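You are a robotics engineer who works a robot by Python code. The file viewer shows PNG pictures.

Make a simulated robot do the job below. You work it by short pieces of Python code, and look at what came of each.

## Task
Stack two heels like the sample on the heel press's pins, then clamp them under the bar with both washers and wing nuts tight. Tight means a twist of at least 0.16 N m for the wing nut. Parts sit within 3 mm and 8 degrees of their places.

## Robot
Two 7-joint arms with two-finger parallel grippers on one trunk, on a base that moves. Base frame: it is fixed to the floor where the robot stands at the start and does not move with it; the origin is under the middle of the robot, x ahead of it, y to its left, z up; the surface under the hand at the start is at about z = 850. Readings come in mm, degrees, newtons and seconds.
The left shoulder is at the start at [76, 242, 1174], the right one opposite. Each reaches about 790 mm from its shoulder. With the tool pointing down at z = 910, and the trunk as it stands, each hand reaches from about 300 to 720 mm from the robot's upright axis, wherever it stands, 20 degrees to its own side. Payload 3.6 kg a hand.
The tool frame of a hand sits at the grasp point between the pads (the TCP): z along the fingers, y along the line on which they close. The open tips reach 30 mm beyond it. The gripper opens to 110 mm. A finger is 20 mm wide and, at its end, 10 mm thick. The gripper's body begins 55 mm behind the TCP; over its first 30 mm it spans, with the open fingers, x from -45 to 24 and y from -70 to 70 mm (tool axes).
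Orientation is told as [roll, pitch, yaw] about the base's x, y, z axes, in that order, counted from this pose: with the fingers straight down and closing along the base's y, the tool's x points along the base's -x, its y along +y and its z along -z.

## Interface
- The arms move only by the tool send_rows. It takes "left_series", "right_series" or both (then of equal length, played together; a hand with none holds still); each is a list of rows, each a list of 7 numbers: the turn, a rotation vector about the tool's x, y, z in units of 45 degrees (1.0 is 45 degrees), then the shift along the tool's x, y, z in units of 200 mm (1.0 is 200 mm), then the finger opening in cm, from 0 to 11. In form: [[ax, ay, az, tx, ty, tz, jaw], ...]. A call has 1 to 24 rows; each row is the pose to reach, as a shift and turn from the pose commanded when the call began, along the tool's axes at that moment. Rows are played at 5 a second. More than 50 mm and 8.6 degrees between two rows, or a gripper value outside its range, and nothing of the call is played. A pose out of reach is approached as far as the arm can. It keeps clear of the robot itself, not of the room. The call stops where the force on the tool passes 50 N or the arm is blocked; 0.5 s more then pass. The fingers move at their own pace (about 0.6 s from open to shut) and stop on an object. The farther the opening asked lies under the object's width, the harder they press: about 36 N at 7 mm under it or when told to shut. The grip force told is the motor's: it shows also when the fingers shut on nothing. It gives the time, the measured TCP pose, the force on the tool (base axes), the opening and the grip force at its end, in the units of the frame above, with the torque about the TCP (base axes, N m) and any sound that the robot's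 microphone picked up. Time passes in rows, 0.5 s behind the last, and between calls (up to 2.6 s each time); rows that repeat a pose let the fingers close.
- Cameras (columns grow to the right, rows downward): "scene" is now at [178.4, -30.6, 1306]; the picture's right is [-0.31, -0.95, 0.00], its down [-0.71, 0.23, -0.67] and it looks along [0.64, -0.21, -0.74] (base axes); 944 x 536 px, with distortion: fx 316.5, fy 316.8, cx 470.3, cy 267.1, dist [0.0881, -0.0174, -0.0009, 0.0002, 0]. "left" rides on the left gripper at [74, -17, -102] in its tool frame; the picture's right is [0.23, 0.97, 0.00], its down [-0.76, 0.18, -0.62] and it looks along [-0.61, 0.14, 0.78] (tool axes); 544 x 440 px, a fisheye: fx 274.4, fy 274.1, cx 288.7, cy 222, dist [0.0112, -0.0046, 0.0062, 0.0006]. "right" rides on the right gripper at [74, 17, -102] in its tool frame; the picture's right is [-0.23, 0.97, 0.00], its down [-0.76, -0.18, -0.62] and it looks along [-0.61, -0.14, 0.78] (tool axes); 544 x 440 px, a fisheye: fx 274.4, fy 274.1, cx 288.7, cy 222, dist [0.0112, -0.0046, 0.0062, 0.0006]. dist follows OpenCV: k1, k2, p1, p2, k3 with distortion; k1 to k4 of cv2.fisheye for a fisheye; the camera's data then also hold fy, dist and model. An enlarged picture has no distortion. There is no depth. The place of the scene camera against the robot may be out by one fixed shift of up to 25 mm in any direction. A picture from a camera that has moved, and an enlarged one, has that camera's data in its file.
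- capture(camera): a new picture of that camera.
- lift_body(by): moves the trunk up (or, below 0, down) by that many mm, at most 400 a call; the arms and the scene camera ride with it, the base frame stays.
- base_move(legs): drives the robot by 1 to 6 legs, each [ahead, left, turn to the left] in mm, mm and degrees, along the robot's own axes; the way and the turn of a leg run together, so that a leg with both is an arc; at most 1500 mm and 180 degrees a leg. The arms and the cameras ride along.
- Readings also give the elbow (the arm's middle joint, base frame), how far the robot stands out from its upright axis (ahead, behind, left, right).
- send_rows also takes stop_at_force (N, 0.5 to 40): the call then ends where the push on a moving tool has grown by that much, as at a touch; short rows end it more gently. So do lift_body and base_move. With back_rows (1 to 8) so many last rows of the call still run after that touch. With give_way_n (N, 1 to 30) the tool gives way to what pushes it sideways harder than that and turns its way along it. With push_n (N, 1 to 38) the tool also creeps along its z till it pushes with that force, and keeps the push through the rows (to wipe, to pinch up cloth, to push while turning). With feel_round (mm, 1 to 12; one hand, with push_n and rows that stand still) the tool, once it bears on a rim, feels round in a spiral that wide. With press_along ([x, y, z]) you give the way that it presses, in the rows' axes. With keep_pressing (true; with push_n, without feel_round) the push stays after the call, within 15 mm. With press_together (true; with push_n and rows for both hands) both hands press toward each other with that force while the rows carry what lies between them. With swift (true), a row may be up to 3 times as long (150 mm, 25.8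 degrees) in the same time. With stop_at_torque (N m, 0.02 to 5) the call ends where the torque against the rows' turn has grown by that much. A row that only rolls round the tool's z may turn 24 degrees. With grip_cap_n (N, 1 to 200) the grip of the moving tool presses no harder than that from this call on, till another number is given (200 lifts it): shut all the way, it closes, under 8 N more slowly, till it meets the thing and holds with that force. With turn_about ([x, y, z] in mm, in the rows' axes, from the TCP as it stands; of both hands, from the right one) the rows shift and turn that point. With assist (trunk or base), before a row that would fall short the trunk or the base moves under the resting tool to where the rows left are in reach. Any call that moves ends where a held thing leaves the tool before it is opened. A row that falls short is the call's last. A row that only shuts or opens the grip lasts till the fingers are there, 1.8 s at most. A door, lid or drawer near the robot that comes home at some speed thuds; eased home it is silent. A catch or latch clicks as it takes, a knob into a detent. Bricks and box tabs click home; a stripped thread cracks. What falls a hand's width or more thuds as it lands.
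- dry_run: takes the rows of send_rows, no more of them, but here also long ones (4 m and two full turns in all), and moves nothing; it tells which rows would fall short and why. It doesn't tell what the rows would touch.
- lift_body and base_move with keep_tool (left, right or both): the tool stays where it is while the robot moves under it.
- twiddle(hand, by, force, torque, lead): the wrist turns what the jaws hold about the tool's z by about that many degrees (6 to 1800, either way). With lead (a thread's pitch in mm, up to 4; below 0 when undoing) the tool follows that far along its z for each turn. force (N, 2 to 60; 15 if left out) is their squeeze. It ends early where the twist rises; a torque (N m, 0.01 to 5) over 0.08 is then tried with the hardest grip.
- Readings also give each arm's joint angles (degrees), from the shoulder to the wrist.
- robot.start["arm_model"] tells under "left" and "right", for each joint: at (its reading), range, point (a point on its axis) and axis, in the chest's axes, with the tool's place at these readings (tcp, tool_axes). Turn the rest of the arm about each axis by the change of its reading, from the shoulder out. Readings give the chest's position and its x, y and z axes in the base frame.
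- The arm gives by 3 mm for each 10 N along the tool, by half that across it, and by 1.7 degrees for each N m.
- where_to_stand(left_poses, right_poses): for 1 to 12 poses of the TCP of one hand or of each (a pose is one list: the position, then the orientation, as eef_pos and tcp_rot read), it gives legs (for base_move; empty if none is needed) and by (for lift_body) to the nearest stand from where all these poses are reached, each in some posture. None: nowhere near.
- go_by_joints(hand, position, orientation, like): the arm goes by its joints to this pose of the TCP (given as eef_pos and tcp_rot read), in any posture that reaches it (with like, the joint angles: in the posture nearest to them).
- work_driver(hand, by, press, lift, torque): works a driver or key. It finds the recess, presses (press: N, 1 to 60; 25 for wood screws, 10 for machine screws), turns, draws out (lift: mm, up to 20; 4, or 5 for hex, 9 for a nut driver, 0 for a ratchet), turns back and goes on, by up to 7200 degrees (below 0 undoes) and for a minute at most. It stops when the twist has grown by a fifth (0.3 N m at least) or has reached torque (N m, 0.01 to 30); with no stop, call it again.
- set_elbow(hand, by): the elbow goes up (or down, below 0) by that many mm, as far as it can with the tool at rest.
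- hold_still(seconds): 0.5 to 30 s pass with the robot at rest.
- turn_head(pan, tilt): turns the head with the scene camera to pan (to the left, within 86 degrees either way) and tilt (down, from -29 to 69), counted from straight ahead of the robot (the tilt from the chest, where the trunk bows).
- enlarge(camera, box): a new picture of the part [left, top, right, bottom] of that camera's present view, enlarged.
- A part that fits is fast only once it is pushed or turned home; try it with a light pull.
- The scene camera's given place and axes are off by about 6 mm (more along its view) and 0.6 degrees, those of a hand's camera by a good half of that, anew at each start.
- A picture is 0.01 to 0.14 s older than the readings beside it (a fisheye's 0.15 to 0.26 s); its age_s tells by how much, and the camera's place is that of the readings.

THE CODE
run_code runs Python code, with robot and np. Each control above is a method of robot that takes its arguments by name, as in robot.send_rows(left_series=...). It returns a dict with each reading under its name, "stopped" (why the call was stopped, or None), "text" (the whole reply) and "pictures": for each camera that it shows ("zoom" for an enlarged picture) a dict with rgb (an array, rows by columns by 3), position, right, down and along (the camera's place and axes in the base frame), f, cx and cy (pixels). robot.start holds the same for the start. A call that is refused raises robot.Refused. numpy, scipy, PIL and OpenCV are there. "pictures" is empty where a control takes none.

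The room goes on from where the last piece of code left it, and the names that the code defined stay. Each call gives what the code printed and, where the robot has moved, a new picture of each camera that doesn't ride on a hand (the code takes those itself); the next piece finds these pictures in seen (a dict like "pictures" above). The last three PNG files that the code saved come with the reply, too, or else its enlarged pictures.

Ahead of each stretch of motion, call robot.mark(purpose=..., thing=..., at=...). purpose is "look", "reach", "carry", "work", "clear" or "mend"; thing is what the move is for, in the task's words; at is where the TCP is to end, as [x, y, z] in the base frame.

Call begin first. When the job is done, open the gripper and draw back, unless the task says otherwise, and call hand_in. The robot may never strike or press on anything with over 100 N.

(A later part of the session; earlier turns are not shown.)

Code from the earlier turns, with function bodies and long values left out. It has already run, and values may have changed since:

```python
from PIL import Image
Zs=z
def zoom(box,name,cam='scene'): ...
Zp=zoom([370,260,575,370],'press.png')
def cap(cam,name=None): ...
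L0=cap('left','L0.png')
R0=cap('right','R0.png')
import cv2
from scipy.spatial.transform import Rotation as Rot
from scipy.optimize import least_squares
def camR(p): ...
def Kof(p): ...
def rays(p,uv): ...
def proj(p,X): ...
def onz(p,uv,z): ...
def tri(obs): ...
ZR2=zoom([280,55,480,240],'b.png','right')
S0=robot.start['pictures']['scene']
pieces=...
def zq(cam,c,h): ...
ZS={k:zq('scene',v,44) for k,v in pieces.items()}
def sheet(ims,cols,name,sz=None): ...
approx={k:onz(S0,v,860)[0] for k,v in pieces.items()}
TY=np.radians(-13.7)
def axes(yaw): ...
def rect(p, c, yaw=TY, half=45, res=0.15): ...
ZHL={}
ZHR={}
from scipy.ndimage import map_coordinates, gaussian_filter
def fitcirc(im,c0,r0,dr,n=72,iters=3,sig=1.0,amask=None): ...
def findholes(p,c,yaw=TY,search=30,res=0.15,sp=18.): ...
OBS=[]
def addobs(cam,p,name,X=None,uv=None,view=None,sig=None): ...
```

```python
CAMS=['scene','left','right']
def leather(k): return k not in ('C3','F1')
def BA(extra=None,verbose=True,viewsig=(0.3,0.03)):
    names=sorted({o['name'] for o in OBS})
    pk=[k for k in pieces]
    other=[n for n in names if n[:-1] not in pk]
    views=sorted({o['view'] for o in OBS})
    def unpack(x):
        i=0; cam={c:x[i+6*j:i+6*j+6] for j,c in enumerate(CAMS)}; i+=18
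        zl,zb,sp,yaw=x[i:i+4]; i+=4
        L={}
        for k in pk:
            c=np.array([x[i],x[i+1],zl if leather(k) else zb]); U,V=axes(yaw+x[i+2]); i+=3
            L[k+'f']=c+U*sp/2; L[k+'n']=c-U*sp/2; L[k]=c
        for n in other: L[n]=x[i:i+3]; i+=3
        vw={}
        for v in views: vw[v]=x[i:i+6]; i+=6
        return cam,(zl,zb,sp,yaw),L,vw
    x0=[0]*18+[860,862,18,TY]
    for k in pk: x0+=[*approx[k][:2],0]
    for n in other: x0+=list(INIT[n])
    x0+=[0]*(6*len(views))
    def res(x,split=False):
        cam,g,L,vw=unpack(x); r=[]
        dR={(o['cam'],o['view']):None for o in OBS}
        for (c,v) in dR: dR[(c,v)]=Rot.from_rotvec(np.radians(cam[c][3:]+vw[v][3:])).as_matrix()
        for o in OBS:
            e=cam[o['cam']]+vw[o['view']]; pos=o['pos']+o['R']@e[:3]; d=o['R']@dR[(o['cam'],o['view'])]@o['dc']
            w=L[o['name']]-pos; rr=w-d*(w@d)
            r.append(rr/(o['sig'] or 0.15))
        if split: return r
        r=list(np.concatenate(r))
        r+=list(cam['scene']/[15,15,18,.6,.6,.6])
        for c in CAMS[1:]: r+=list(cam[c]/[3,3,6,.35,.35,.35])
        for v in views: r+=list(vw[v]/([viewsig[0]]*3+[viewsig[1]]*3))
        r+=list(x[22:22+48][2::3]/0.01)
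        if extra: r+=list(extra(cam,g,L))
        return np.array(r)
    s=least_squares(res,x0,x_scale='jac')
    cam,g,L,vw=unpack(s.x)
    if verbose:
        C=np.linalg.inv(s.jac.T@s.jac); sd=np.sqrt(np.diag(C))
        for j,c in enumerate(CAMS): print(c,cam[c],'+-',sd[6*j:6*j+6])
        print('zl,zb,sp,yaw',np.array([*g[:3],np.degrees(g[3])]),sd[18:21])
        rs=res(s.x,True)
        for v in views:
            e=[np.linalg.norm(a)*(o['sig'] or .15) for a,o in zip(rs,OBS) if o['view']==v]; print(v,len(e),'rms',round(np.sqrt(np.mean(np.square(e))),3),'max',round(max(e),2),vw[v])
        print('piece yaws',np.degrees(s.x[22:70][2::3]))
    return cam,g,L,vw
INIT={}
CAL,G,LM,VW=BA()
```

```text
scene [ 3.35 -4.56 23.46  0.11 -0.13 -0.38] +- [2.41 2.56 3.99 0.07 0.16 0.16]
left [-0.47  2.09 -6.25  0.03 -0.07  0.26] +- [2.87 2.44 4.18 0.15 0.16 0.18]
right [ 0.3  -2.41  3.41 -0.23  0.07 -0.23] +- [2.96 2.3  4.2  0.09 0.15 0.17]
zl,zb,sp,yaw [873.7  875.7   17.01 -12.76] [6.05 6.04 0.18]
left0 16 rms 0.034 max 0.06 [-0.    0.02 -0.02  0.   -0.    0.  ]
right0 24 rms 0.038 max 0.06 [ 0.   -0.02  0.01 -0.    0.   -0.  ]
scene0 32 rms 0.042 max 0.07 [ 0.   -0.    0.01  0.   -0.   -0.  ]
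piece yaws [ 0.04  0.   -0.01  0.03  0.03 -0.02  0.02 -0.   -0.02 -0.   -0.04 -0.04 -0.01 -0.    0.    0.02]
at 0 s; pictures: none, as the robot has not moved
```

```python
R0T=np.diag([-1.,1,-1])
def toolR(rpy): return Rot.from_euler('xyz',rpy,degrees=True).as_matrix()@R0T
def T2W(st,h,P): return np.array(st[h+'_eef_pos'])+np.array(P,float).reshape(-1,3)@toolR(st[h+'_tcp_rot']).T
st=robot.start
ims=[];FZ={}
for h,P in (('left',L0),('right',R0)):
    for sgn in (-1,1):
        pts=T2W(st,h,[[10,sgn*55,30],[-10,sgn*55,30],[10,sgn*65,30],[10,sgn*55,0],[-10,sgn*55,0]])
        c=proj(P,T2W(st,h,[0,sgn*57,15]))[0]
        z=zq(h,c,45); FZ[h,sgn]=z; im=z['rgb'].copy()
        im=(255*(im/255.)**0.6).astype(np.uint8)
        for u in proj(z,pts): cv2.circle(im,(int(u[0]),int(u[1])),3,(255,0,0),-1)
        print(h,sgn,proj(z,pts).round(0).tolist(),z['f'])
        ims.append(im)
sheet(ims,2,'a.png')
```

```text
left -1 [[366.0, 147.0], [365.0, 312.0], [267.0, 126.0], [266.0, 282.0], [275.0, 465.0]] 1311.1
left 1 [[238.0, 121.0], [161.0, 265.0], [322.0, 139.0], [332.0, 289.0], [234.0, 443.0]] 1409.3
right -1 [[315.0, 119.0], [392.0, 264.0], [231.0, 138.0], [221.0, 286.0], [319.0, 441.0]] 1402.5
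right 1 [[180.0, 149.0], [180.0, 315.0], [279.0, 128.0], [281.0, 283.0], [272.0, 467.0]] 1306.7
at 0 s; pictures: a.png
```

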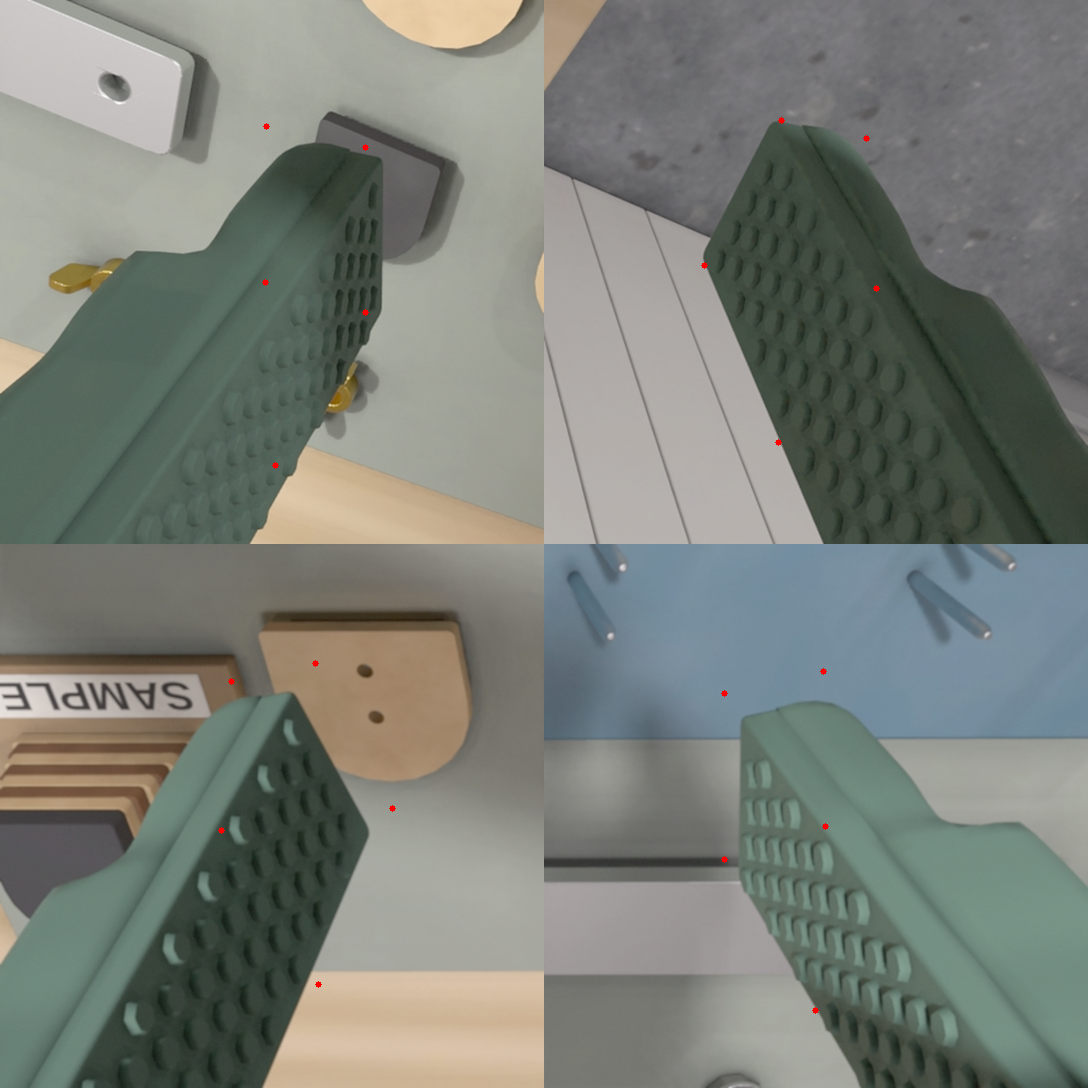

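```python
FOBS=[]
def addfinger(h,st,z,sx,sy,uv):
    d=rays(z,uv)[0]; Rm=camR(z)
    FOBS.append(dict(cam=h,pos=np.array(z['position'],float),R=Rm,dc=Rm.T@d,tp=np.array(st[h+'_eef_pos']),tR=toolR(st[h+'_tcp_rot']),w=st[h+'_width'],sx=sx,sy=sy))
for h,sg,n,f in (('left',-1,(381,158),(380,311)),('left',1,(233,122),(160,259)),('right',-1,(290,148),(369,287)),('right',1,(198,172),(196,332))):
    addfinger(h,robot.start,FZ[h,sg],1,sg,n); addfinger(h,robot.start,FZ[h,sg],-1,sg,f)
def fres(cam,g,L):
    r=[]
    for o in FOBS:
        e=cam[o['cam']]; pos=o['pos']+o['R']@e[:3]; d=o['R']@Rot.from_rotvec(np.radians(e[3:])).as_matrix()@o['dc']
        X=o['tp']+o['tR']@np.array([o['sx']*9.5,o['sy']*(o['w']/2+0.3),29.7])
        w=X-pos; r+=list((w-d*(w@d))/0.7)
    return r
CAL,G,LM,VW=BA(fres)
print(np.array(fres(CAL,G,LM)).reshape(-1,3)*0.7)
def fix(p,cam):
    q=dict(p); Rm=camR(p); e=CAL[cam]; q['position']=np.array(p['position'])+Rm@e[:3]
    R2=Rm@Rot.from_rotvec(np.radians(e[3:])).as_matrix(); q['right'],q['down'],q['along']=R2.T; return q
ZpinS=[zq('scene',(437,307),30),zq('scene',(502,302),30),zq('scene',(391,303),30),zq('scene',(548,294),30)]
Image.fromarray(ZpinS[0]['rgb']).save('a.png');Image.fromarray(ZpinS[1]['rgb']).save('b.png')
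```

```text
scene [ 2.96 -3.27 24.98  0.11 -0.08 -0.35] +- [0.91 0.7  0.79 0.07 0.11 0.09]
left [-0.43  0.88 -4.41  0.03 -0.12  0.29] +- [0.48 0.54 0.81 0.13 0.11 0.08]
right [ 0.56 -3.66  4.83 -0.22  0.03 -0.2 ] +- [0.44 0.43 0.8  0.09 0.1  0.09]
zl,zb,sp,yaw [871.89 873.88  17.   -12.81] [1.11 1.12 0.05]
left0 16 rms 0.036 max 0.07 [-0.01  0.03 -0.04 -0.   -0.    0.  ]
right0 24 rms 0.037 max 0.06 [ 0.01 -0.03  0.04 -0.    0.   -0.  ]
scene0 32 rms 0.043 max 0.08 [ 0.   -0.    0.01  0.   -0.   -0.  ]
piece yaws [ 0.04  0.   -0.01  0.03  0.03 -0.02  0.02 -0.01 -0.02 -0.   -0.04 -0.04 -0.01 -0.    0.01  0.02]
[[ 0.12  0.11  0.03]
 [ 0.05  0.13 -0.  ]
 [ 0.1  -0.22 -0.07]
 [-0.26 -0.02 -0.17]
 [-0.13  0.03 -0.08]
 [-0.13 -0.18  0.02]
 [ 0.01  0.08  0.03]
 [ 0.16  0.07  0.13]]
at 0 s; pictures: a.png, b.png
```

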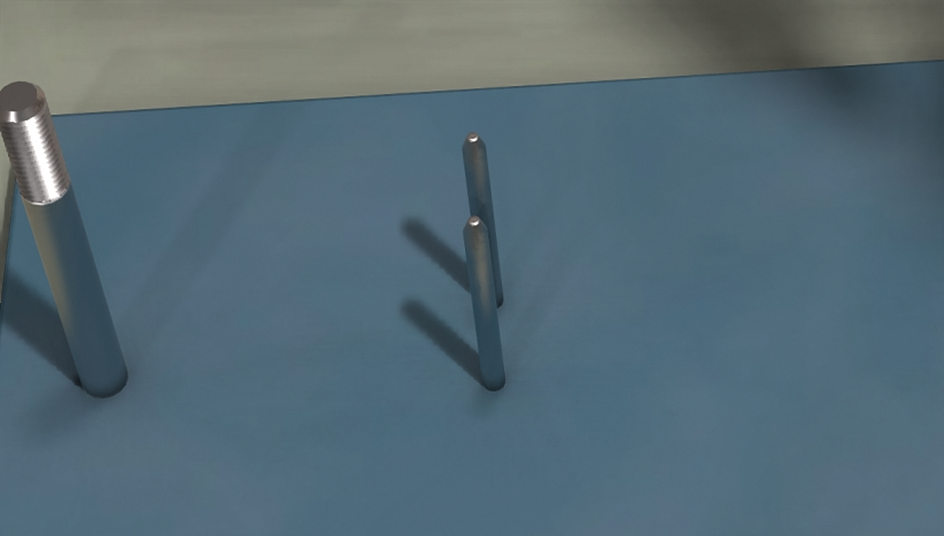

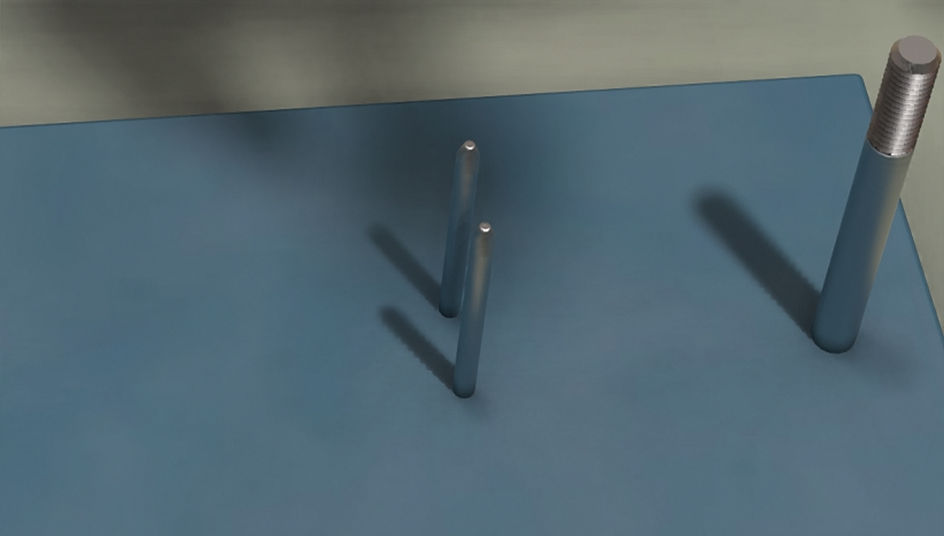

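```python
ZpinR=[zq('right',(423,127),28),zq('right',(358,121),28),zq('right',(466,135),28),zq('right',(312,123),28)]
ZpinL=[zq('left',(130,66),28),zq('left',(86,53),28),zq('left',(158,78),28),zq('left',(50,48),28)]
sheet([z['rgb'] for z in ZpinR],2,'a.png'); sheet([z['rgb'] for z in ZpinL],2,'b.png')
```

```text
at 0 s; pictures: a.png, b.png
```

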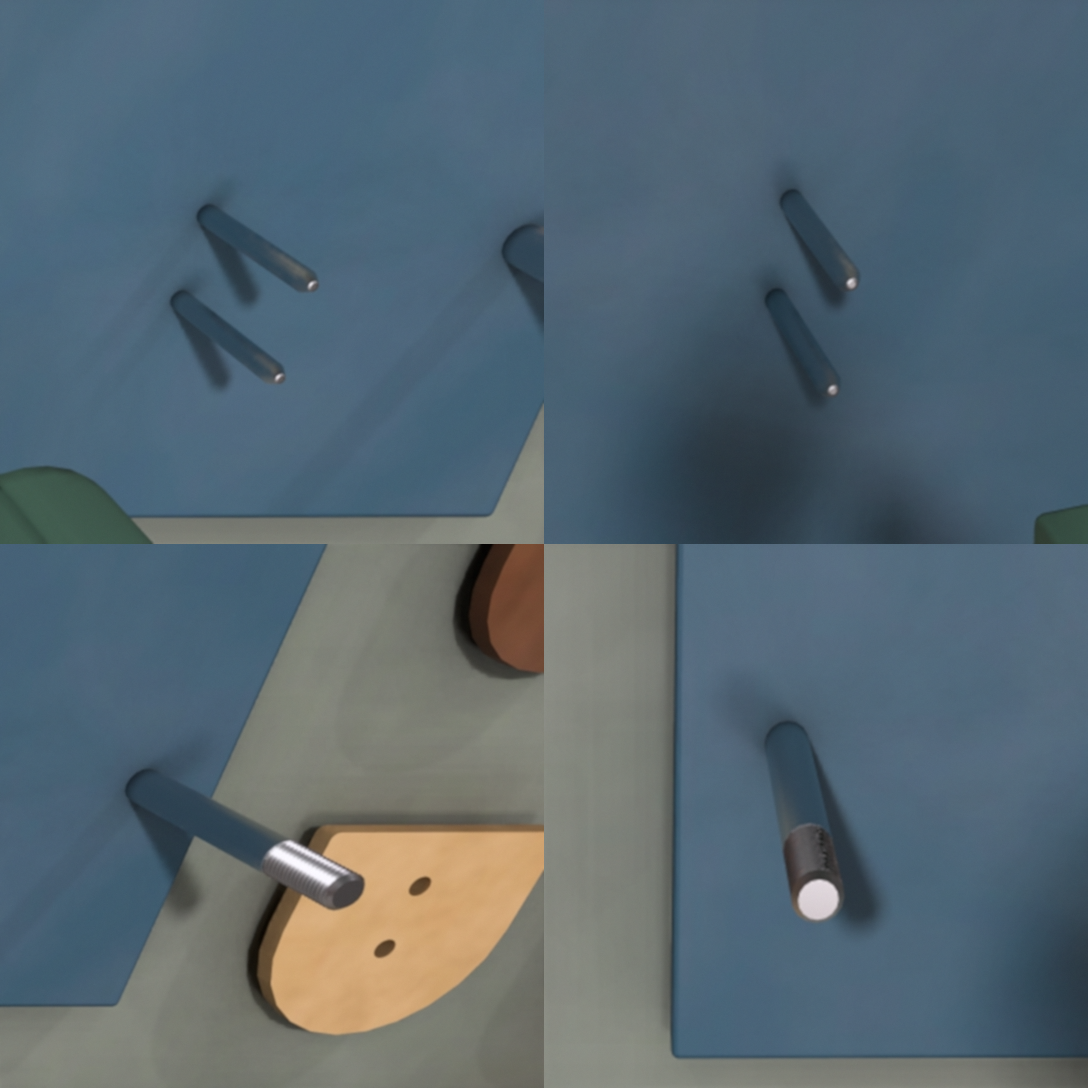

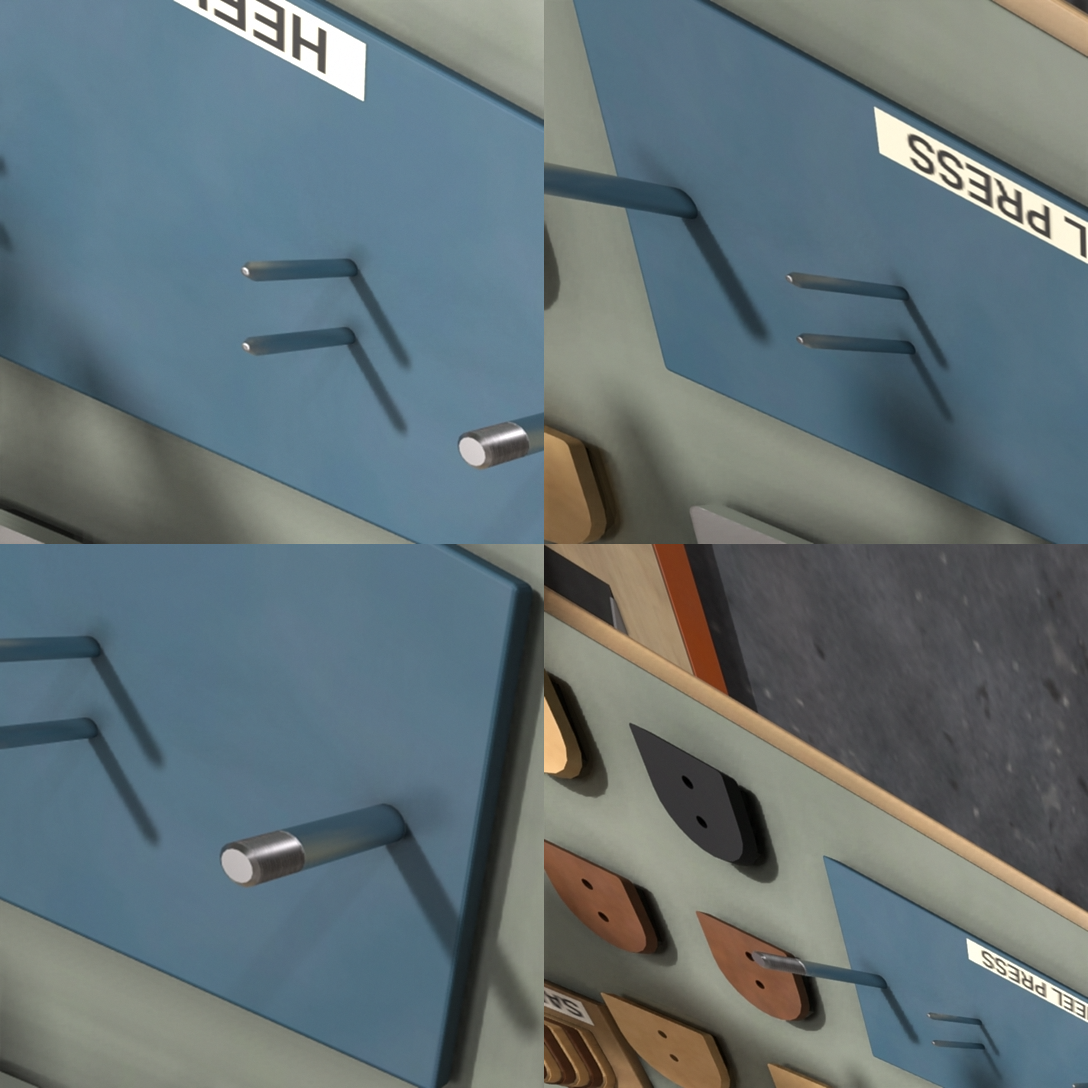

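```python
pts={'pLn':[('scene',ZpinS[0],(474.5,221)),('right',ZpinR[0],(313,286)),('left',ZpinL[0],(245.5,271))],
'pLf':[('scene',ZpinS[0],(473.5,137)),('right',ZpinR[0],(279,377.5)),('left',ZpinL[0],(246,346.5))],
'pRn':[('scene',ZpinS[1],(485,227)),('right',ZpinR[1],(307,283.5)),('left',ZpinL[1],(246,279))],
'pRf':[('scene',ZpinS[1],(470,145)),('right',ZpinR[1],(288.5,389.5)),('left',ZpinL[1],(256,340))],
'sL_':[('scene',ZpinS[0],(19,96)),('right',ZpinR[2],(347,347)),('left',ZpinL[2],(236.5,320))],
'sR_':[('scene',ZpinS[1],(916,50)),('right',ZpinR[3],(274,355.5))]}
for n,l in pts.items():
    X,e=tri([(fix(p,c),uv) for c,p,uv in l]); print(n,X,e); INIT[n]=X
    for c,p,uv in l: addobs(c,p,n,uv=uv,sig=0.25)
CAL,G,LM,VW=BA(fres)
for n in pts: print(n,LM[n])
def T(l): return tri([(fix(p,c),uv) for c,p,uv in l])
print('pin base',T([('scene',ZpinS[0],(493,382)),('right',ZpinR[0],(208,216)),('left',ZpinL[0],(350,268))]))
print('label corner',T([('scene',Zp,(315,396)),('right',ZR2,(330,181)),('left',ZpinL[0],(364,100))]))
print('label corner',T([('scene',Zp,(630,373)),('right',ZR2,(168,181)),('left',ZpinL[1],(336,153))]))
print('thread start',T([('scene',ZpinS[0],(45,188)),('right',ZpinR[2],(277,313)),('left',ZpinL[2],(291,306))]))
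print('sample label',T([('scene',Zs,(392,412)),('right',FZ['right',-1],(198,674-544))]),T([('scene',Zs,(371,377)),('right',FZ['right',-1],(208,716-544))]))
print('board corner',T([('scene',Zs,(360,421)),('right',FZ['right',-1],(232,660-544))]))
print('sample top corner',T([('scene',Zs,(471,241)),('right',FZ['right',-1],(113,811-544))]))
```

```text
pLn [467.53 -76.25 918.62] [0.26 0.22 0.22]
pLf [484.07 -80.12 918.55] [0.23 0.08 0.19]
pRn [ 446.42 -169.94  918.31] [0.26 0.1  0.22]
pRf [ 462.89 -173.73  918.54] [0.25 0.11 0.17]
sL_ [487.94 -12.34 949.84] [0.33 0.12 0.24]
sR_ [ 437.48 -236.58  949.67] [0.08 0.08]
scene [ 2.92 -3.01 24.97  0.12 -0.1  -0.39] +- [0.83 0.66 0.79 0.07 0.1  0.08]
left [-0.61  1.14 -4.48  0.11 -0.06  0.27] +- [0.44 0.48 0.8  0.11 0.09 0.08]
right [ 0.49 -3.69  4.91 -0.22  0.06 -0.24] +- [0.43 0.41 0.8  0.08 0.09 0.08]
zl,zb,sp,yaw [871.82 873.72  17.   -12.76] [1.1  1.11 0.05]
left0 21 rms 0.06 max 0.12 [-0.02  0.06 -0.05 -0.   -0.    0.  ]
right0 30 rms 0.06 max 0.17 [ 0.01 -0.06  0.04 -0.    0.   -0.  ]
scene0 38 rms 0.073 max 0.23 [ 0.   -0.    0.01  0.   -0.   -0.  ]
piece yaws [ 0.04  0.   -0.01  0.03  0.03 -0.02  0.02 -0.01 -0.01 -0.   -0.04 -0.04 -0.01 -0.    0.    0.02]
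pLn [467.33 -76.21 918.62]
pLf [483.87 -80.05 918.54]
pRn [ 446.29 -169.88  918.36]
pRf [ 462.77 -173.65  918.58]
sL_ [487.71 -12.28 949.8 ]
sR_ [ 437.5  -236.52  949.47]
pin base (array([467.6 , -76.07, 871.97]), array([0.4 , 0.36, 0.11]))
label corner (array([429.77, -65.22, 872.83]), array([0.77, 0.83, 0.2 ]))
label corner (array([ 407.92, -163.45,  871.68]), array([0.46, 0.36, 0.15]))
thread start (array([488.15, -11.91, 926.09]), array([0.2 , 0.27, 0.45]))
sample label (array([ 506.4 , -487.92,  866.42]), array([0.08, 0.08])) (array([ 522.24, -493.1 ,  865.46]), array([0.23, 0.23]))
board corner (array([ 503.11, -472.65,  869.69]), array([0.48, 0.48]))
sample top corner (array([ 516.97, -497.29,  923.8 ]), array([1.14, 1.14]))
at 0 s; pictures: none, as the robot has not moved
```

```python
TY=G[3]; U,V=axes(TY); Zv=np.array([0,0,1.])
O=(LM['pLn']+LM['pLf']+LM['pRn']+LM['pRf'])/4; O[2]=0
def tf(X): X=np.array(X)-O; return np.stack([X@U,X@V,X[...,2]],-1)
def wf(u,v,z): return O+u*U+v*V+z*Zv
print(O)
for k in list(pieces)+list(pts): print(k,tf(LM[k]))
def side(p,u,v0,z0,hw=40,hz=15,res=0.1):
    vv,zz=np.meshgrid(np.arange(hw,-hw,-res),np.arange(hz,-hz,-res))
    X=O+u*U+(v0+vv)[...,None]*V+(z0+zz)[...,None]*Zv
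    uv=proj(p,X.reshape(-1,3)).reshape(*vv.shape,2).astype(np.float32)
    im=cv2.remap(p['rgb'],uv[...,0],uv[...,1],cv2.INTER_CUBIC)
    im=(255*(im/255.)**0.7).astype(np.uint8)
    for z in range(int(np.ceil(z0-hz)),int(z0+hz)):
        r=int(round((z0+hz-z)/res)); cv2.line(im,(0,r),(25 if z%5==0 else 10,r),(255,255,0),1)
        if z%5==0: cv2.putText(im,str(z),(28,r+4),0,0.4,(255,255,0))
    return im
ims=[]
for k in ('B3','C3','D2','C2'):
    t=tf(LM[k]); ims.append(side(fix(ZS[k],'scene'),t[0]-22.5,t[1],868,hw=50))
sheet(ims,1,'a.png')
Image.fromarray(rect(fix(Zs,'scene'),[535,-490,866],TY,half=70,res=0.14)[0]).save('b.png')
```

```text
[ 465.07 -124.95    0.  ]
A1 [-57.61 378.86 871.82]
A2 [-53.89 284.98 871.82]
A3 [-54.27 199.88 871.82]
B1 [ 34.03 379.47 871.82]
B2 [ 34.88 289.76 871.82]
B3 [ 31.88 199.83 871.82]
C2 [123.55 286.84 871.82]
C3 [126.47 199.91 873.72]
D1 [ 125.14 -197.86  871.82]
D2 [ 124.72 -289.67  871.82]
E1 [  32.77 -202.1   871.82]
E2 [  35.91 -290.14  871.82]
E3 [  33.58 -380.34  871.82]
F1 [ -53.48 -200.07  873.72]
F2 [ -56.41 -290.11  871.82]
F3 [ -53.46 -380.3   871.82]
pLn [ -8.56  48.04 918.62]
pLf [  8.42  47.94 918.54]
pRn [ -8.38 -47.97 918.36]
pRf [  8.52 -48.01 918.58]
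sL_ [ -2.81 114.89 949.8 ]
sR_ [  -2.24 -114.9   949.47]
at 0 s; pictures: a.png, b.png
```

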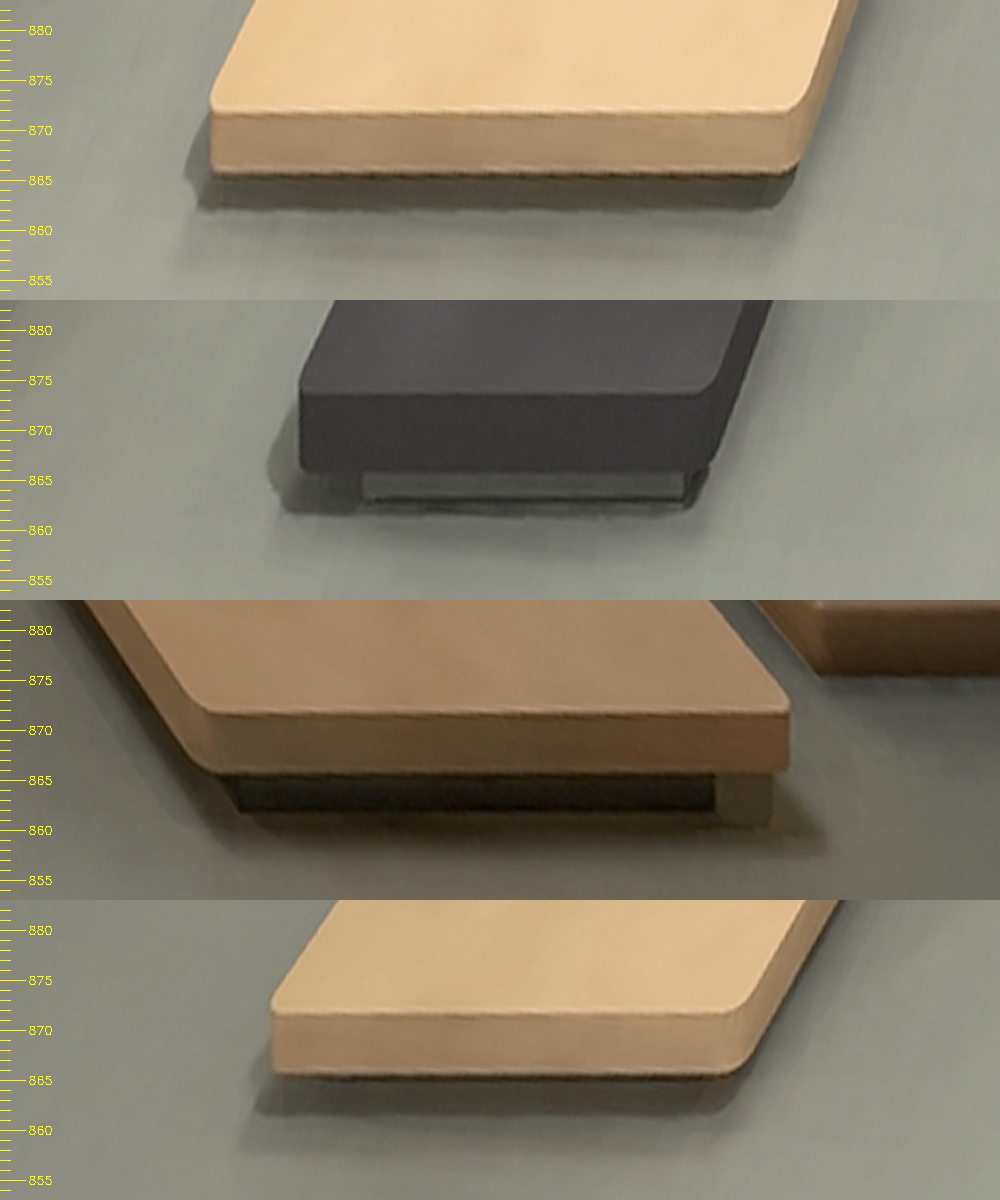

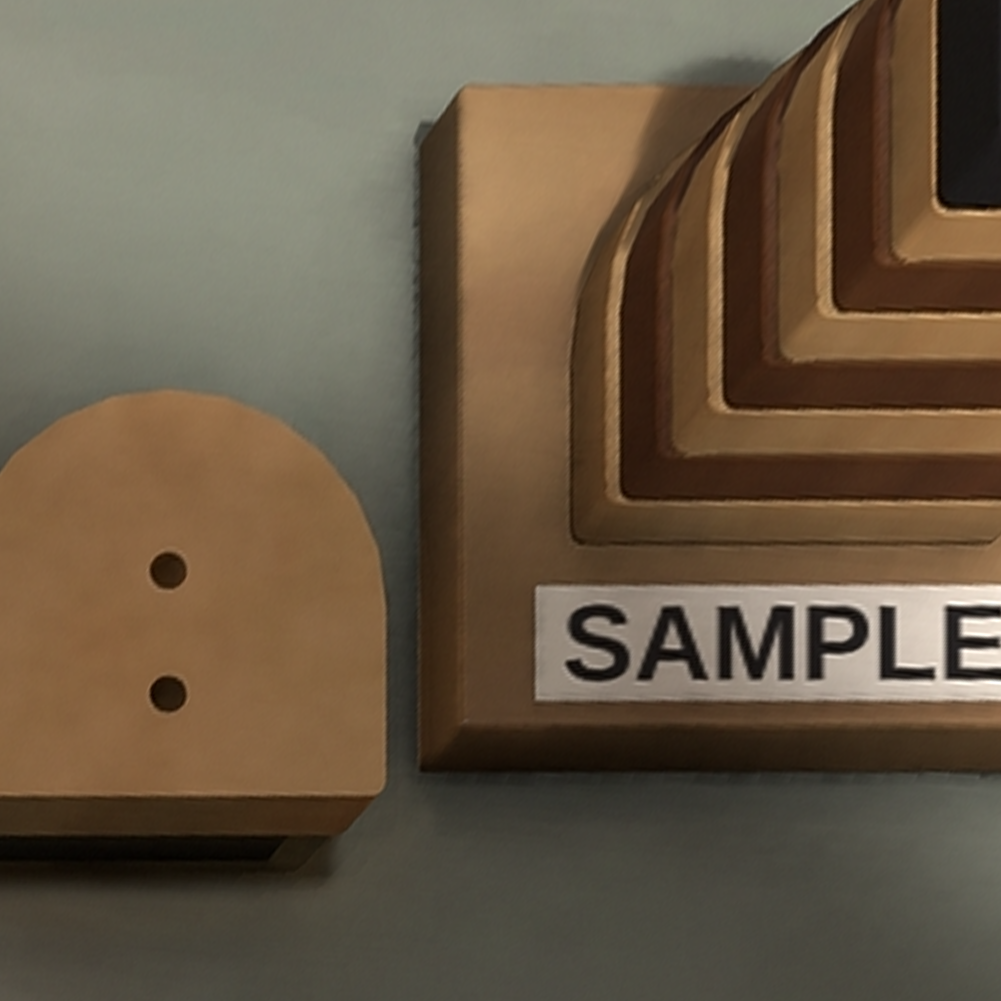

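```python
ST=dict(robot.start)
YAW=np.degrees(TY)
def pose(h): return np.array(ST[h+'_eef_pos'],float),toolR(ST[h+'_tcp_rot'])
def mkrows(h,seq,base=None):
    p0,Ra=base or pose(h); rows=[]
    for p,Rm,j in seq:
        rv=Rot.from_matrix(Ra.T@Rm).as_rotvec(degrees=True)/45; t=Ra.T@(np.array(p)-p0)/200
        rows.append([*map(float,rv),*map(float,t),float(j)/10])
    return rows
RD=toolR([0,0,YAW])
GU=-6.5
size={'B3':60,'D2':60,'A1':57,'A2':57,'E3':54,'F2':54,'B1':51,'E1':51,'B2':48,'C2':48,'A3':45,'E2':45,'D1':42,'F3':42,'C3':42,'F1':42}
def gpos(k,dz=0): t=tf(LM[k]); return wf(t[0]+GU,t[1],894.8+dz)
def ppos(s,z): return wf(GU,48*(1 if s=='L' else -1),z)
seqL=[gpos('B3',40),gpos('B3'),ppos('L',990),ppos('L',901),gpos('A2',90),gpos('A2'),ppos('L',990),gpos('A1'),ppos('R',990),ppos('R',905),gpos('B1',90),gpos('B1'),ppos('L',990),gpos('C2'),ppos('R',990),gpos('A3'),gpos('C3'),ppos('L',990)]
seqR=[gpos('D2',40),gpos('D2'),ppos('R',990),ppos('R',901),gpos('F2',90),gpos('F2'),ppos('L',990),ppos('L',910),gpos('E3',90),gpos('E3'),ppos('R',990),gpos('D1'),ppos('L',990),gpos('F3'),gpos('F1'),ppos('R',990)]
print(robot.dry_run(left_series=mkrows('left',[(p,RD,70) for p in seqL[:11]]))['text'])
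print(robot.dry_run(left_series=mkrows('left',[(p,RD,70) for p in seqL[11:]]))['text'])
print(robot.dry_run(right_series=mkrows('right',[(p,RD,70) for p in seqR[:10]]))['text'])
print(robot.dry_run(right_series=mkrows('right',[(p,RD,70) for p in seqR[10:]]))['text'])
```

```text
left hand would fall short: row 9, 10 (row 9: the arm would meet the other arm; short by 17.0 mm and 0.0 degrees; another posture of the arm reaches the last pose; with assist the robot looks for a place from which the rows are in reach)
left hand would fall short: row 4 (row 4: the arm would meet the other arm; short by 13.0 mm and 0.0 degrees; another posture of the arm reaches the last pose; with assist the robot looks for a place from which the rows are in reach)
right hand would fall short: row 9, 10 (row 9: joint 3, 7 at its end (1 is at the shoulder); short by 46.0 mm and 0.0 degrees; another posture of the arm reaches the last pose; with assist the robot looks for a place from which the rows are in reach)
every row is in reach
at 0 s; pictures: scene
```

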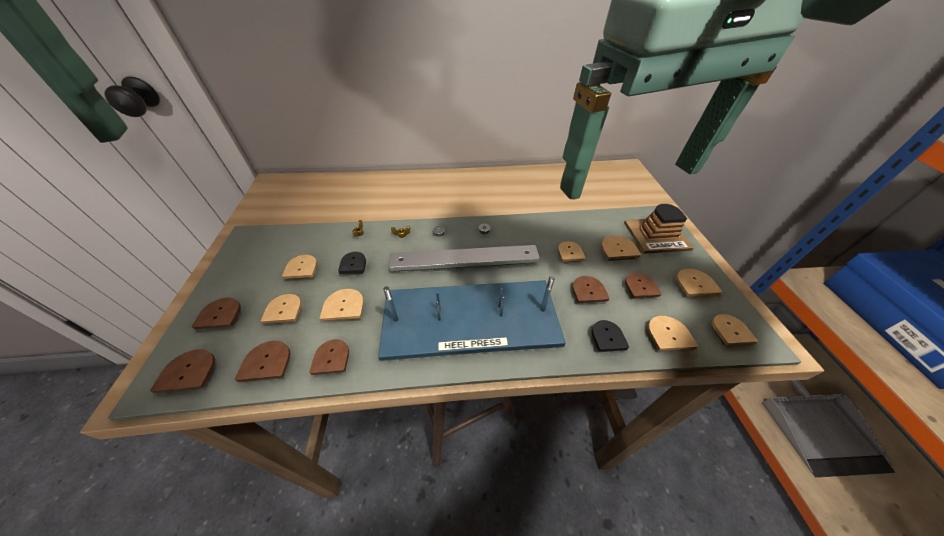

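```python
AM=robot.start['arm_model']
def fk(h,q,st=None):
    st=st or ST; m=AM[h]; Rm=np.eye(3); t=np.zeros(3); P=[]
    for i in range(7):
        a=np.array(m['axis'][i]); a=a/np.linalg.norm(a); p=np.array(m['point'][i])
        P.append(Rm@p+t)
        Ri=Rot.from_rotvec(a*np.radians(q[i]-m['at'][i])).as_matrix()
        t=Rm@(p-Ri@p)+t; Rm=Rm@Ri
    C=np.array(st['chest axes']).T; c=np.array(st['chest position'])
    return c+C@(Rm@np.array(m['tcp'])+t), C@Rm@np.array(m['tool_axes']).T, c+np.array(P)@C.T
for h in ('left','right'):
    p,Rm,P=fk(h,AM[h]['at']); print(p,Rm.round(2).tolist(),P[3])
def ik(h,p,Rm,q0,wc=0.0):
    lo,hi=np.array(AM[h]['range']).T
    def f(q):
        a,b,_=fk(h,q); return np.r_[(a-p),Rot.from_matrix(Rm.T@b).as_rotvec()*300,wc*((q-(lo+hi)/2)/((hi-lo)/2))**4]
    s=least_squares(f,np.clip(q0,lo+.1,hi-.1),bounds=(lo,hi),max_nfev=60)
    return s.x,np.linalg.norm(s.fun[:6])
rng=np.random.default_rng(0)
for h,p in (('left',gpos('B3',50)),('right',gpos('D2',50))):
    lo,hi=np.array(AM[h]['range']).T; sols=[]
    for i in range(25):
        q,e=ik(h,p,RD,rng.uniform(lo,hi),1.0)
        if e<1 and not any(np.abs(q-s).max()<15 for s in sols): sols.append(q); print(h,q.round(0),fk(h,q)[2][3].round(0))
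    print('from now',ik(h,p,RD,AM[h]['at'],1.0))
```

```text
[ 478.91  183.3  1208.53] [[-1.0, -0.0, 0.0], [-0.0, 1.0, -0.0], [-0.0, -0.0, -1.0]] [ 294.35  397.4  1335.42]
[ 398.81 -258.   1153.84] [[-1.0, -0.0, -0.0], [-0.0, 1.0, -0.0], [-0.0, -0.0, -1.0]] [ 246.55 -490.2  1262.22]
left [ 65.   6. -44.  82. 151. 164. 143.] [ 348.  253. 1018.]
left [ 108.   16. -110.   82. -105.   88. -156.] [ 382.  299. 1210.]
left [  88.   18.  -82.   82.  117. -115.   88.] [ 378.  308. 1122.]
from now (array([  93.4 ,   18.01,  -88.86,   81.77,  119.15, -107.58,   85.34]), np.float64(0.01436496518220393))
right [120.  -9. 128.  85.  44.  71. 111.] [ 375. -219. 1267.]
right [  70.   61.  -55.   85. -146.  121.  171.] [ 237. -502. 1104.]
right [  78.   63.  -67.   85.  118. -114.   71.] [ 237. -507. 1123.]
right [ 79. -14.  68.  85.  64. 131.  81.] [ 370. -191. 1076.]
right [ 119.   60. -127.   85. -103.   85. -172.] [ 248. -501. 1218.]
right [ 50.  43. -14.  85. 153. 164. 126.] [ 253. -449. 1017.]
right [104. -16. 104.  85.  56.  93.  97.] [ 383. -183. 1192.]
right [-46. 131.  24.  85. 139. -68.  45.] [ 266. -470. 1276.]
from now (array([ 119.34,   60.05, -127.08,   85.28, -102.66,   85.43, -172.  ]), np.float64(0.03330820665142308))
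at 0 s; pictures: none, as the robot has not moved
```

```python
RF=toolR([0,0,YAW+180])
p0,_=pose('right')
for sgn in (1,-1):
    mid=toolR([0,0,sgn*90])
    q,e=ik('right',p0,toolR([0,0,sgn*20]),AM['right']['at'],0.3); print(sgn,q.round(0),e)
for p in seqR:
    q,e=ik('right',p,RF,[90,55,-85,85,-125,110,0],1.0); print(tf(p).round(0),q.round(0),round(e,2))
for p in seqL:
    q,e=ik('left',p,RD,[90,18,-85,85,119,-110,85],1.0); print(tf(p).round(0),q.round(0),round(e,2))
```

```text
1 [ 155.   52. -125.  121.  -90.  102. -172.] 24.282017145662238
-1 [ 135.   57. -100.  117. -106.  124. -143.] 0.00027428208075760426
[ 118. -290.  935.] [  99.   64.  -99.   85. -119.   97.    4.] 0.0
[ 118. -290.  895.] [  93.   63.  -98.   83. -119.   92.    6.] 0.0
[ -7. -48. 990.] [ 110.   42. -102.  113. -115.   99.   53.] 0.0
[ -7. -48. 901.] [  99.   41. -105.  111. -123.   90.   57.] 0.0
[ -63. -290.  985.] [  24.   94.  -17.  131. -121.  104.   20.] 0.04
[ -63. -290.  895.] [  59.   89.  -68.  128. -129.   91.   27.] 0.0
[ -7.  48. 990.] [ 110.   24. -102.  101. -111.   97.   59.] 0.0
[ -7.  48. 910.] [ 101.   23. -106.   99. -117.   89.   63.] 0.0
[  27. -380.  985.] [  91.   87.  -81.  103. -126.  110.   -7.] 0.0
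[  27. -380.  895.] [  75.   85.  -81.  100. -122.   91.    2.] 0.0
[ -7. -48. 990.] [ 110.   42. -102.  113. -115.   99.   53.] 0.0
[ 119. -198.  895.] [  95.   53. -100.   86. -118.   91.   19.] 0.0
[ -7.  48. 990.] [ 110.   24. -102.  101. -111.   97.   59.] 0.0
[ -60. -380.  895.] [  34.  102.  -51.  119. -114.   74.   15.] 0.01
[ -60. -200.  895.] [  88.   73.  -97.  130. -132.   94.   43.] 0.0
[ -7. -48. 990.] [ 110.   42. -102.  113. -115.   99.   53.] 0.0
[ 25. 200. 935.] [  91.   18.  -87.   81.  117. -108.   85.] 0.0
[ 25. 200. 895.] [  85.   17.  -86.   80.  111. -106.   83.] 0.0
[ -7.  48. 990.] [  99.   -2.  -89.   77.  126. -111.  102.] 0.0
[ -7.  48. 901.] [  87.   -3.  -89.   75.  112. -107.   99.] 0.0
[-60. 285. 985.] [ 102.   40.  -93.  108.  125. -106.   89.] 0.0
[-60. 285. 895.] [  86.   40.  -89.  106.  110. -103.   86.] 0.0
[ -7.  48. 990.] [  99.   -2.  -89.   77.  126. -111.  102.] 0.0
[-64. 379. 895.] [  83.   51.  -85.  103.  110. -103.   71.] 0.0
[ -7. -48. 990.] [  98.  -20.  -87.   57.  124. -112.  102.] 0.01
[ -7. -48. 905.] [  86.  -21.  -88.   55.  110. -107.   97.] 0.01
[ 28. 379. 985.] [  97.   38.  -86.   79.  125. -113.   66.] 0.0
[ 28. 379. 895.] [  83.   36.  -80.   77.  111. -106.   61.] 0.0
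[ -7.  48. 990.] [  99.   -2.  -89.   77.  126. -111.  102.] 0.0
[117. 287. 895.] [  84.    7.  -72.   40.  102. -108.   52.] 0.0
[ -7. -48. 990.] [  98.  -20.  -87.   57.  124. -112.  102.] 0.01
[-61. 200. 895.] [  87.   27.  -92.  104.  110. -103.   97.] 0.0
[120. 200. 895.] [  86.   -4.  -76.   34.  103. -106.   57.] 0.01
[ -7.  48. 990.] [  99.   -2.  -89.   77.  126. -111.  102.] 0.0
at 0 s; pictures: none, as the robot has not moved
```

```python
from scipy.spatial.transform import Slerp
JAW={'left':110.,'right':110.}
LOG=[]
def upd(r):
    for k,v in r.items():
        if k not in ('pictures','text'): ST[k]=v
    return r
def blend(wps,rad=30):
    wps=[np.array(w,float) for w in wps]; out=[wps[0]]
    rads=rad if hasattr(rad,'__len__') else [rad]*len(wps)
    for i in range(1,len(wps)-1):
        a,b,c=wps[i-1],wps[i],wps[i+1]; la,lc=np.linalg.norm(b-a),np.linalg.norm(c-b)
        ra=min(rads[i-1],la*(0.98 if i==1 else 0.5)); rc=min(rads[i-1],lc*(0.98 if i==len(wps)-2 else 0.5))
        p,q=b+(a-b)/la*ra,b+(c-b)/lc*rc
        for t in np.linspace(0,1,15): out.append((1-t)**2*p+2*t*(1-t)*b+t*t*q)
    out.append(wps[-1]); P=np.array(out)
    s=np.r_[0,np.cumsum(np.linalg.norm(np.diff(P,axis=0),axis=1))]
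    return P,s
def prof(n,ramp=0.35):
    t=np.linspace(0,1,2001); v=np.minimum(1,np.minimum(t,1-t)/ramp); v=np.sin(v*np.pi/2)
    c=np.cumsum(v); c=(c-c[0])/(c[-1]-c[0]); return np.interp(np.arange(1,n+1)/n,t,c)
def plan(h,wps,R1=None,jaw=None,jaw_at=0.0,step=32,rad=30,rv=None,rspan=(0,1),nmin=3,start=None,j0=None):
    p0,Ra=start or pose(h); P,s=blend([p0]+list(wps),rad); Ltot=s[-1]
    if rv is None: rv=Rot.from_matrix(Ra.T@(R1 if R1 is not None else Ra)).as_rotvec(degrees=True)
    rv=np.array(rv,float); ang=np.linalg.norm(rv)
    n=int(max(nmin,np.ceil(1.35*Ltot/step),np.ceil(1.35*ang/8.3/(rspan[1]-rspan[0]))))
    seq=[]; j0=JAW[h] if j0 is None else j0
    for f in prof(n):
        p=np.array([np.interp(f*Ltot,s,P[:,i]) for i in range(3)])
        g=np.clip((f-rspan[0])/(rspan[1]-rspan[0]),0,1)
        seq.append((p,Ra@Rot.from_rotvec(rv*g,degrees=True).as_matrix(),j0 if (jaw is None or f<jaw_at) else jaw))
    return seq
def show(h):
    p,Rm=pose(h); print(h,'t',ST['time_s'],'tf',tf(p),'rot',ST[h+'_tcp_rot'],'w',ST[h+'_width'],'gf',ST[h+'_grip_force'],'F',ST[h+'_wrist_force'],'M',ST[h+'_moment'],'stop',ST['stopped'])
def go(h,seq,quiet=False,**kw):
    r=upd(robot.send_rows(**{h+'_series':mkrows(h,seq)},**kw)); JAW[h]=seq[-1][2]; LOG.append(r['text'])
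    if not quiet: show(h)
    for line in r['text'].split('\n'):
        if not any(line.startswith(x) for x in ('time_s','left_','right_','trunk','robot x','stands','chest','head pan')) and line.strip(): print('  >>',line)
    return r
def mark(purpose,thing,at): robot.mark(purpose=purpose,thing=thing,at=[round(float(x),1) for x in at])
mark('reach','largest tan lift for the left heel',gpos('B3'))
seq=plan('left',[gpos('B3',110),gpos('B3',35)],RD,jaw=70,jaw_at=0.2,rad=70,rspan=(0,0.85))
print(len(seq)); r=go('left',seq); print(r['text']); print(tf(seq[-1][0]))
L1=cap('left','a.png')
```

```text
14
left t 3.5 tf [ 26.31 200.41 930.3 ] rot [0.0, 0.0, -12.6] w 69.9 gf 0.0 F [0.1, -0.4, -0.3] M [0.04, -0.01, 0.0] stop None
  >> left joints allow a turn about the tool's z of: [280.0, -120.0]
time_s: 3.5
left_eef_pos: [535.0, 64.7, 930.3]
left_tcp_rot: [0.0, 0.0, -12.6]
left_wrist_force: [0.1, -0.4, -0.3]
left_moment: [0.04, -0.01, 0.0]
left_width: 69.9
left_grip_force: 0.0
left_joint angles: [99.4, 17.2, -100.5, 81.3, 120.6, -95.5, 80.1]
left_elbow: [379.9, 307.1, 1169.8]
right_eef_pos: [398.9, -257.2, 1154.6]
right_tcp_rot: [0.0, 0.1, 0.0]
right_wrist_force: [0.0, -0.6, -0.5]
right_moment: [-0.03, 0.03, 0.0]
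right_width: 110.3
right_grip_force: 0.0
right_joint angles: [126.5, 57.6, -89.5, 116.7, -113.4, 131.2, -165.5]
right_elbow: [243.9, -489.3, 1262.8]
left joints allow a turn about the tool's z of: [280.0, -120.0]
trunk travel left (down, up): [-290.0, 473.0]
robot x, y, heading: [2.4, 1.7, 0.1]
stands out: [589.0, 282.0, 376.0, 554.0]
chest position: [57.4, -0.8, 1176.4]
chest axes: [[0.9876, 0.0, -0.1573], [0.0, 1.0, 0.0001], [0.1573, -0.0001, 0.9876]]
head pan, tilt: [-17.8, 47.8]
[ 25.38 199.83 929.8 ]
at 4 s; pictures: scene, a.png
```

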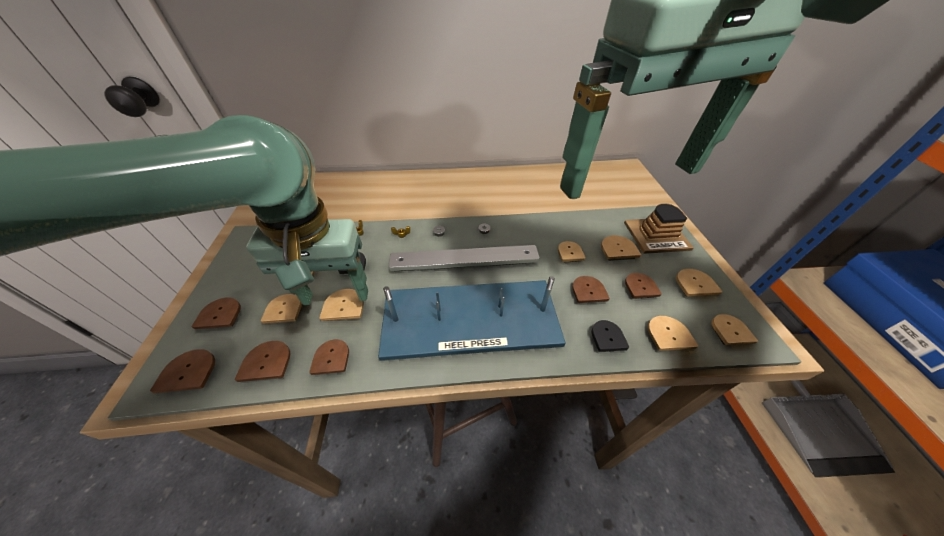

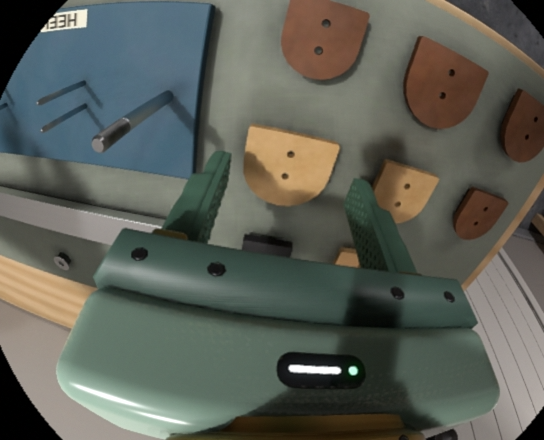

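```python
def refresh(cam):
    r=robot.capture(camera=cam); upd({k:v for k,v in r.items() if k!='stopped'}); return r['pictures'][cam]
def zat(cam,P,X,h=40):
    uv=proj(fix(P,cam),X)[0]; H,W=P['rgb'].shape[:2]
    if not(8<uv[0]<W-8 and 8<uv[1]<H-8): return None
    c=np.clip(uv,h,[W-h-1,H-h-1]); return zq(cam,c,h)
def unfixobs(cam,z,name,X,view,sig=None):
    uv=proj(fix(z,cam),X)[0]; addobs(cam,z,name,uv=uv,view=view,sig=sig)
def seeholes(cam,P,ks,view,add=True,h=40):
    for k in ks:
        z=zat(cam,P,LM[k],h)
        if z is None: continue
        hs,sc=findholes(fix(z,cam),LM[k],yaw=TY,search=6,sp=17)
        d=[tf(hs[0][0])-tf(LM[k+'f']),tf(hs[1][0])-tf(LM[k+'n'])]
        ok=sc>0.6 and all(abs(a[1]-2.5)<0.2 and a[2]<0.1 for a in hs)
        print(k,round(float(sc),2),d[0][:2],d[1][:2],[round(float(a[1]),2) for a in hs],ok)
        if ok and add: unfixobs(cam,z,k+'f',hs[0][0],view); unfixobs(cam,z,k+'n',hs[1][0],view)
def findtip(z,cam,X,rad=2.5,show=None):
    im,back=rect(fix(z,cam),X,TY,half=6,res=0.06)
    g=gaussian_filter(im.astype(float).min(2),3); n=im.shape[0]; yy,xx=np.mgrid[:n,:n]
    m=np.hypot(xx-n/2,yy-n/2)*0.06<rad; y,x=np.unravel_index(np.where(m,g,-1).argmax(),g.shape)
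    c,r,e=fitcirc(im,(x,y),13,6,sig=1.5)
    if show is not None:
        im=im.copy(); cv2.circle(im,(int(round(c[0])),int(round(c[1]))),int(r),(255,0,0),1); show.append(im)
    return back(*c),r*0.06,e*0.06
L1=refresh('left'); show('left')
seeholes('left',L1,['B3','A3','A2','A1','B2','B1'],'left1')
ims=[]
for n in ('pLn','pLf'):
    z=zat('left',L1,LM[n],30); X,r_,e=findtip(z,'left',LM[n],show=ims); print(n,tf(X)-tf(LM[n]),r_,e)
sheet(ims,2,'a.png')
```

```text
left t 3.5 tf [ 26.31 200.41 930.3 ] rot [0.0, 0.0, -12.6] w 69.9 gf 0.0 F [0.1, -0.4, -0.3] M [0.04, -0.01, 0.0] stop None
B3 0.8 [-1.39  0.16] [-1.01  0.15] [2.5, 2.49] True
A3 0.83 [0.4  0.07] [0.79 0.06] [2.51, 2.52] True
A2 0.88 [ 0.39 -1.65] [ 0.76 -1.64] [2.48, 2.49] True
A1 0.92 [ 0.46 -3.71] [ 0.85 -3.68] [2.45, 2.45] True
B2 0.88 [-1.48 -1.76] [-1.11 -1.75] [2.49, 2.49] True
B1 0.93 [-1.48 -3.69] [-1.08 -3.67] [2.46, 2.46] True
pLn [-0.67 -1.21  0.  ] 0.7131078360411527 0.06505272157665283
pLf [-2.2  -0.39  0.  ] 0.7931971810799354 0.053795487409803326
at 4 s; pictures: a.png
```

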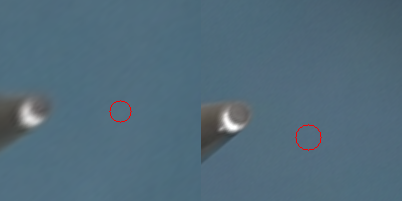

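```python
CAL,G,LM,VW=BA(fres)
print(np.array(fres(CAL,G,LM)).reshape(-1,3)*0.7)
```

```text
scene [ 3.99 -2.06 25.27  0.12 -0.22 -0.45] +- [0.76 0.62 0.77 0.06 0.09 0.07]
left [-0.64  1.5  -4.98  0.1   0.1   0.25] +- [0.4  0.38 0.79 0.07 0.08 0.07]
right [-0.2  -4.05  6.09 -0.26  0.14 -0.3 ] +- [0.4  0.4  0.74 0.07 0.08 0.08]
zl,zb,sp,yaw [868.81 870.8   17.09 -12.66] [0.86 0.89 0.04]
left0 21 rms 0.076 max 0.12 [ 0.28 -0.04  0.35  0.    0.   -0.  ]
left1 12 rms 0.04 max 0.08 [-0.02  0.32 -0.41 -0.01  0.01  0.01]
right0 30 rms 0.068 max 0.2 [-0.32 -0.17  0.15  0.   -0.01 -0.01]
scene0 38 rms 0.071 max 0.17 [ 0.   -0.    0.01  0.   -0.   -0.  ]
piece yaws [ 0.03 -0.    0.01  0.02  0.03 -0.    0.03 -0.   -0.01 -0.01 -0.04 -0.05 -0.02 -0.    0.    0.01]
[[-0.16 -0.06 -0.06]
 [-0.26 -0.12 -0.13]
 [ 0.13 -0.83 -0.4 ]
 [-0.27 -0.65 -0.53]
 [-0.09 -0.01 -0.04]
 [ 0.02 -0.22  0.14]
 [ 0.16  0.98  0.37]
 [ 0.39  0.9   0.52]]
at 4 s; pictures: none, as the robot has not moved
```

```python
def fingerviews(h,P,name='a.png'):
    ims=[];out={}
    for sgn in (-1,1):
        w=ST[h+'_width']/2
        z=zat(h,P,T2W(ST,h,[0,sgn*(w+2),18])[0],45); out[sgn]=z
        im=(255*(z['rgb']/255.)**0.6).astype(np.uint8)
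        uv=proj(fix(z,h),T2W(ST,h,[[9.5,sgn*(w+.3),29.7],[-9.5,sgn*(w+.3),29.7]])); print(sgn,uv)
        for u in uv: cv2.circle(im,(int(round(u[0])),int(round(u[1]))),2,(255,0,0),-1)
        ims.append(im)
    sheet(ims,2,name); return out
FZ1=fingerviews('left',L1); ST1=dict(ST)
```

```text
-1 [[344.36 146.83]
 [328.18 313.96]]
1 [[257.26 135.48]
 [191.98 286.59]]
at 4 s; pictures: a.png
```

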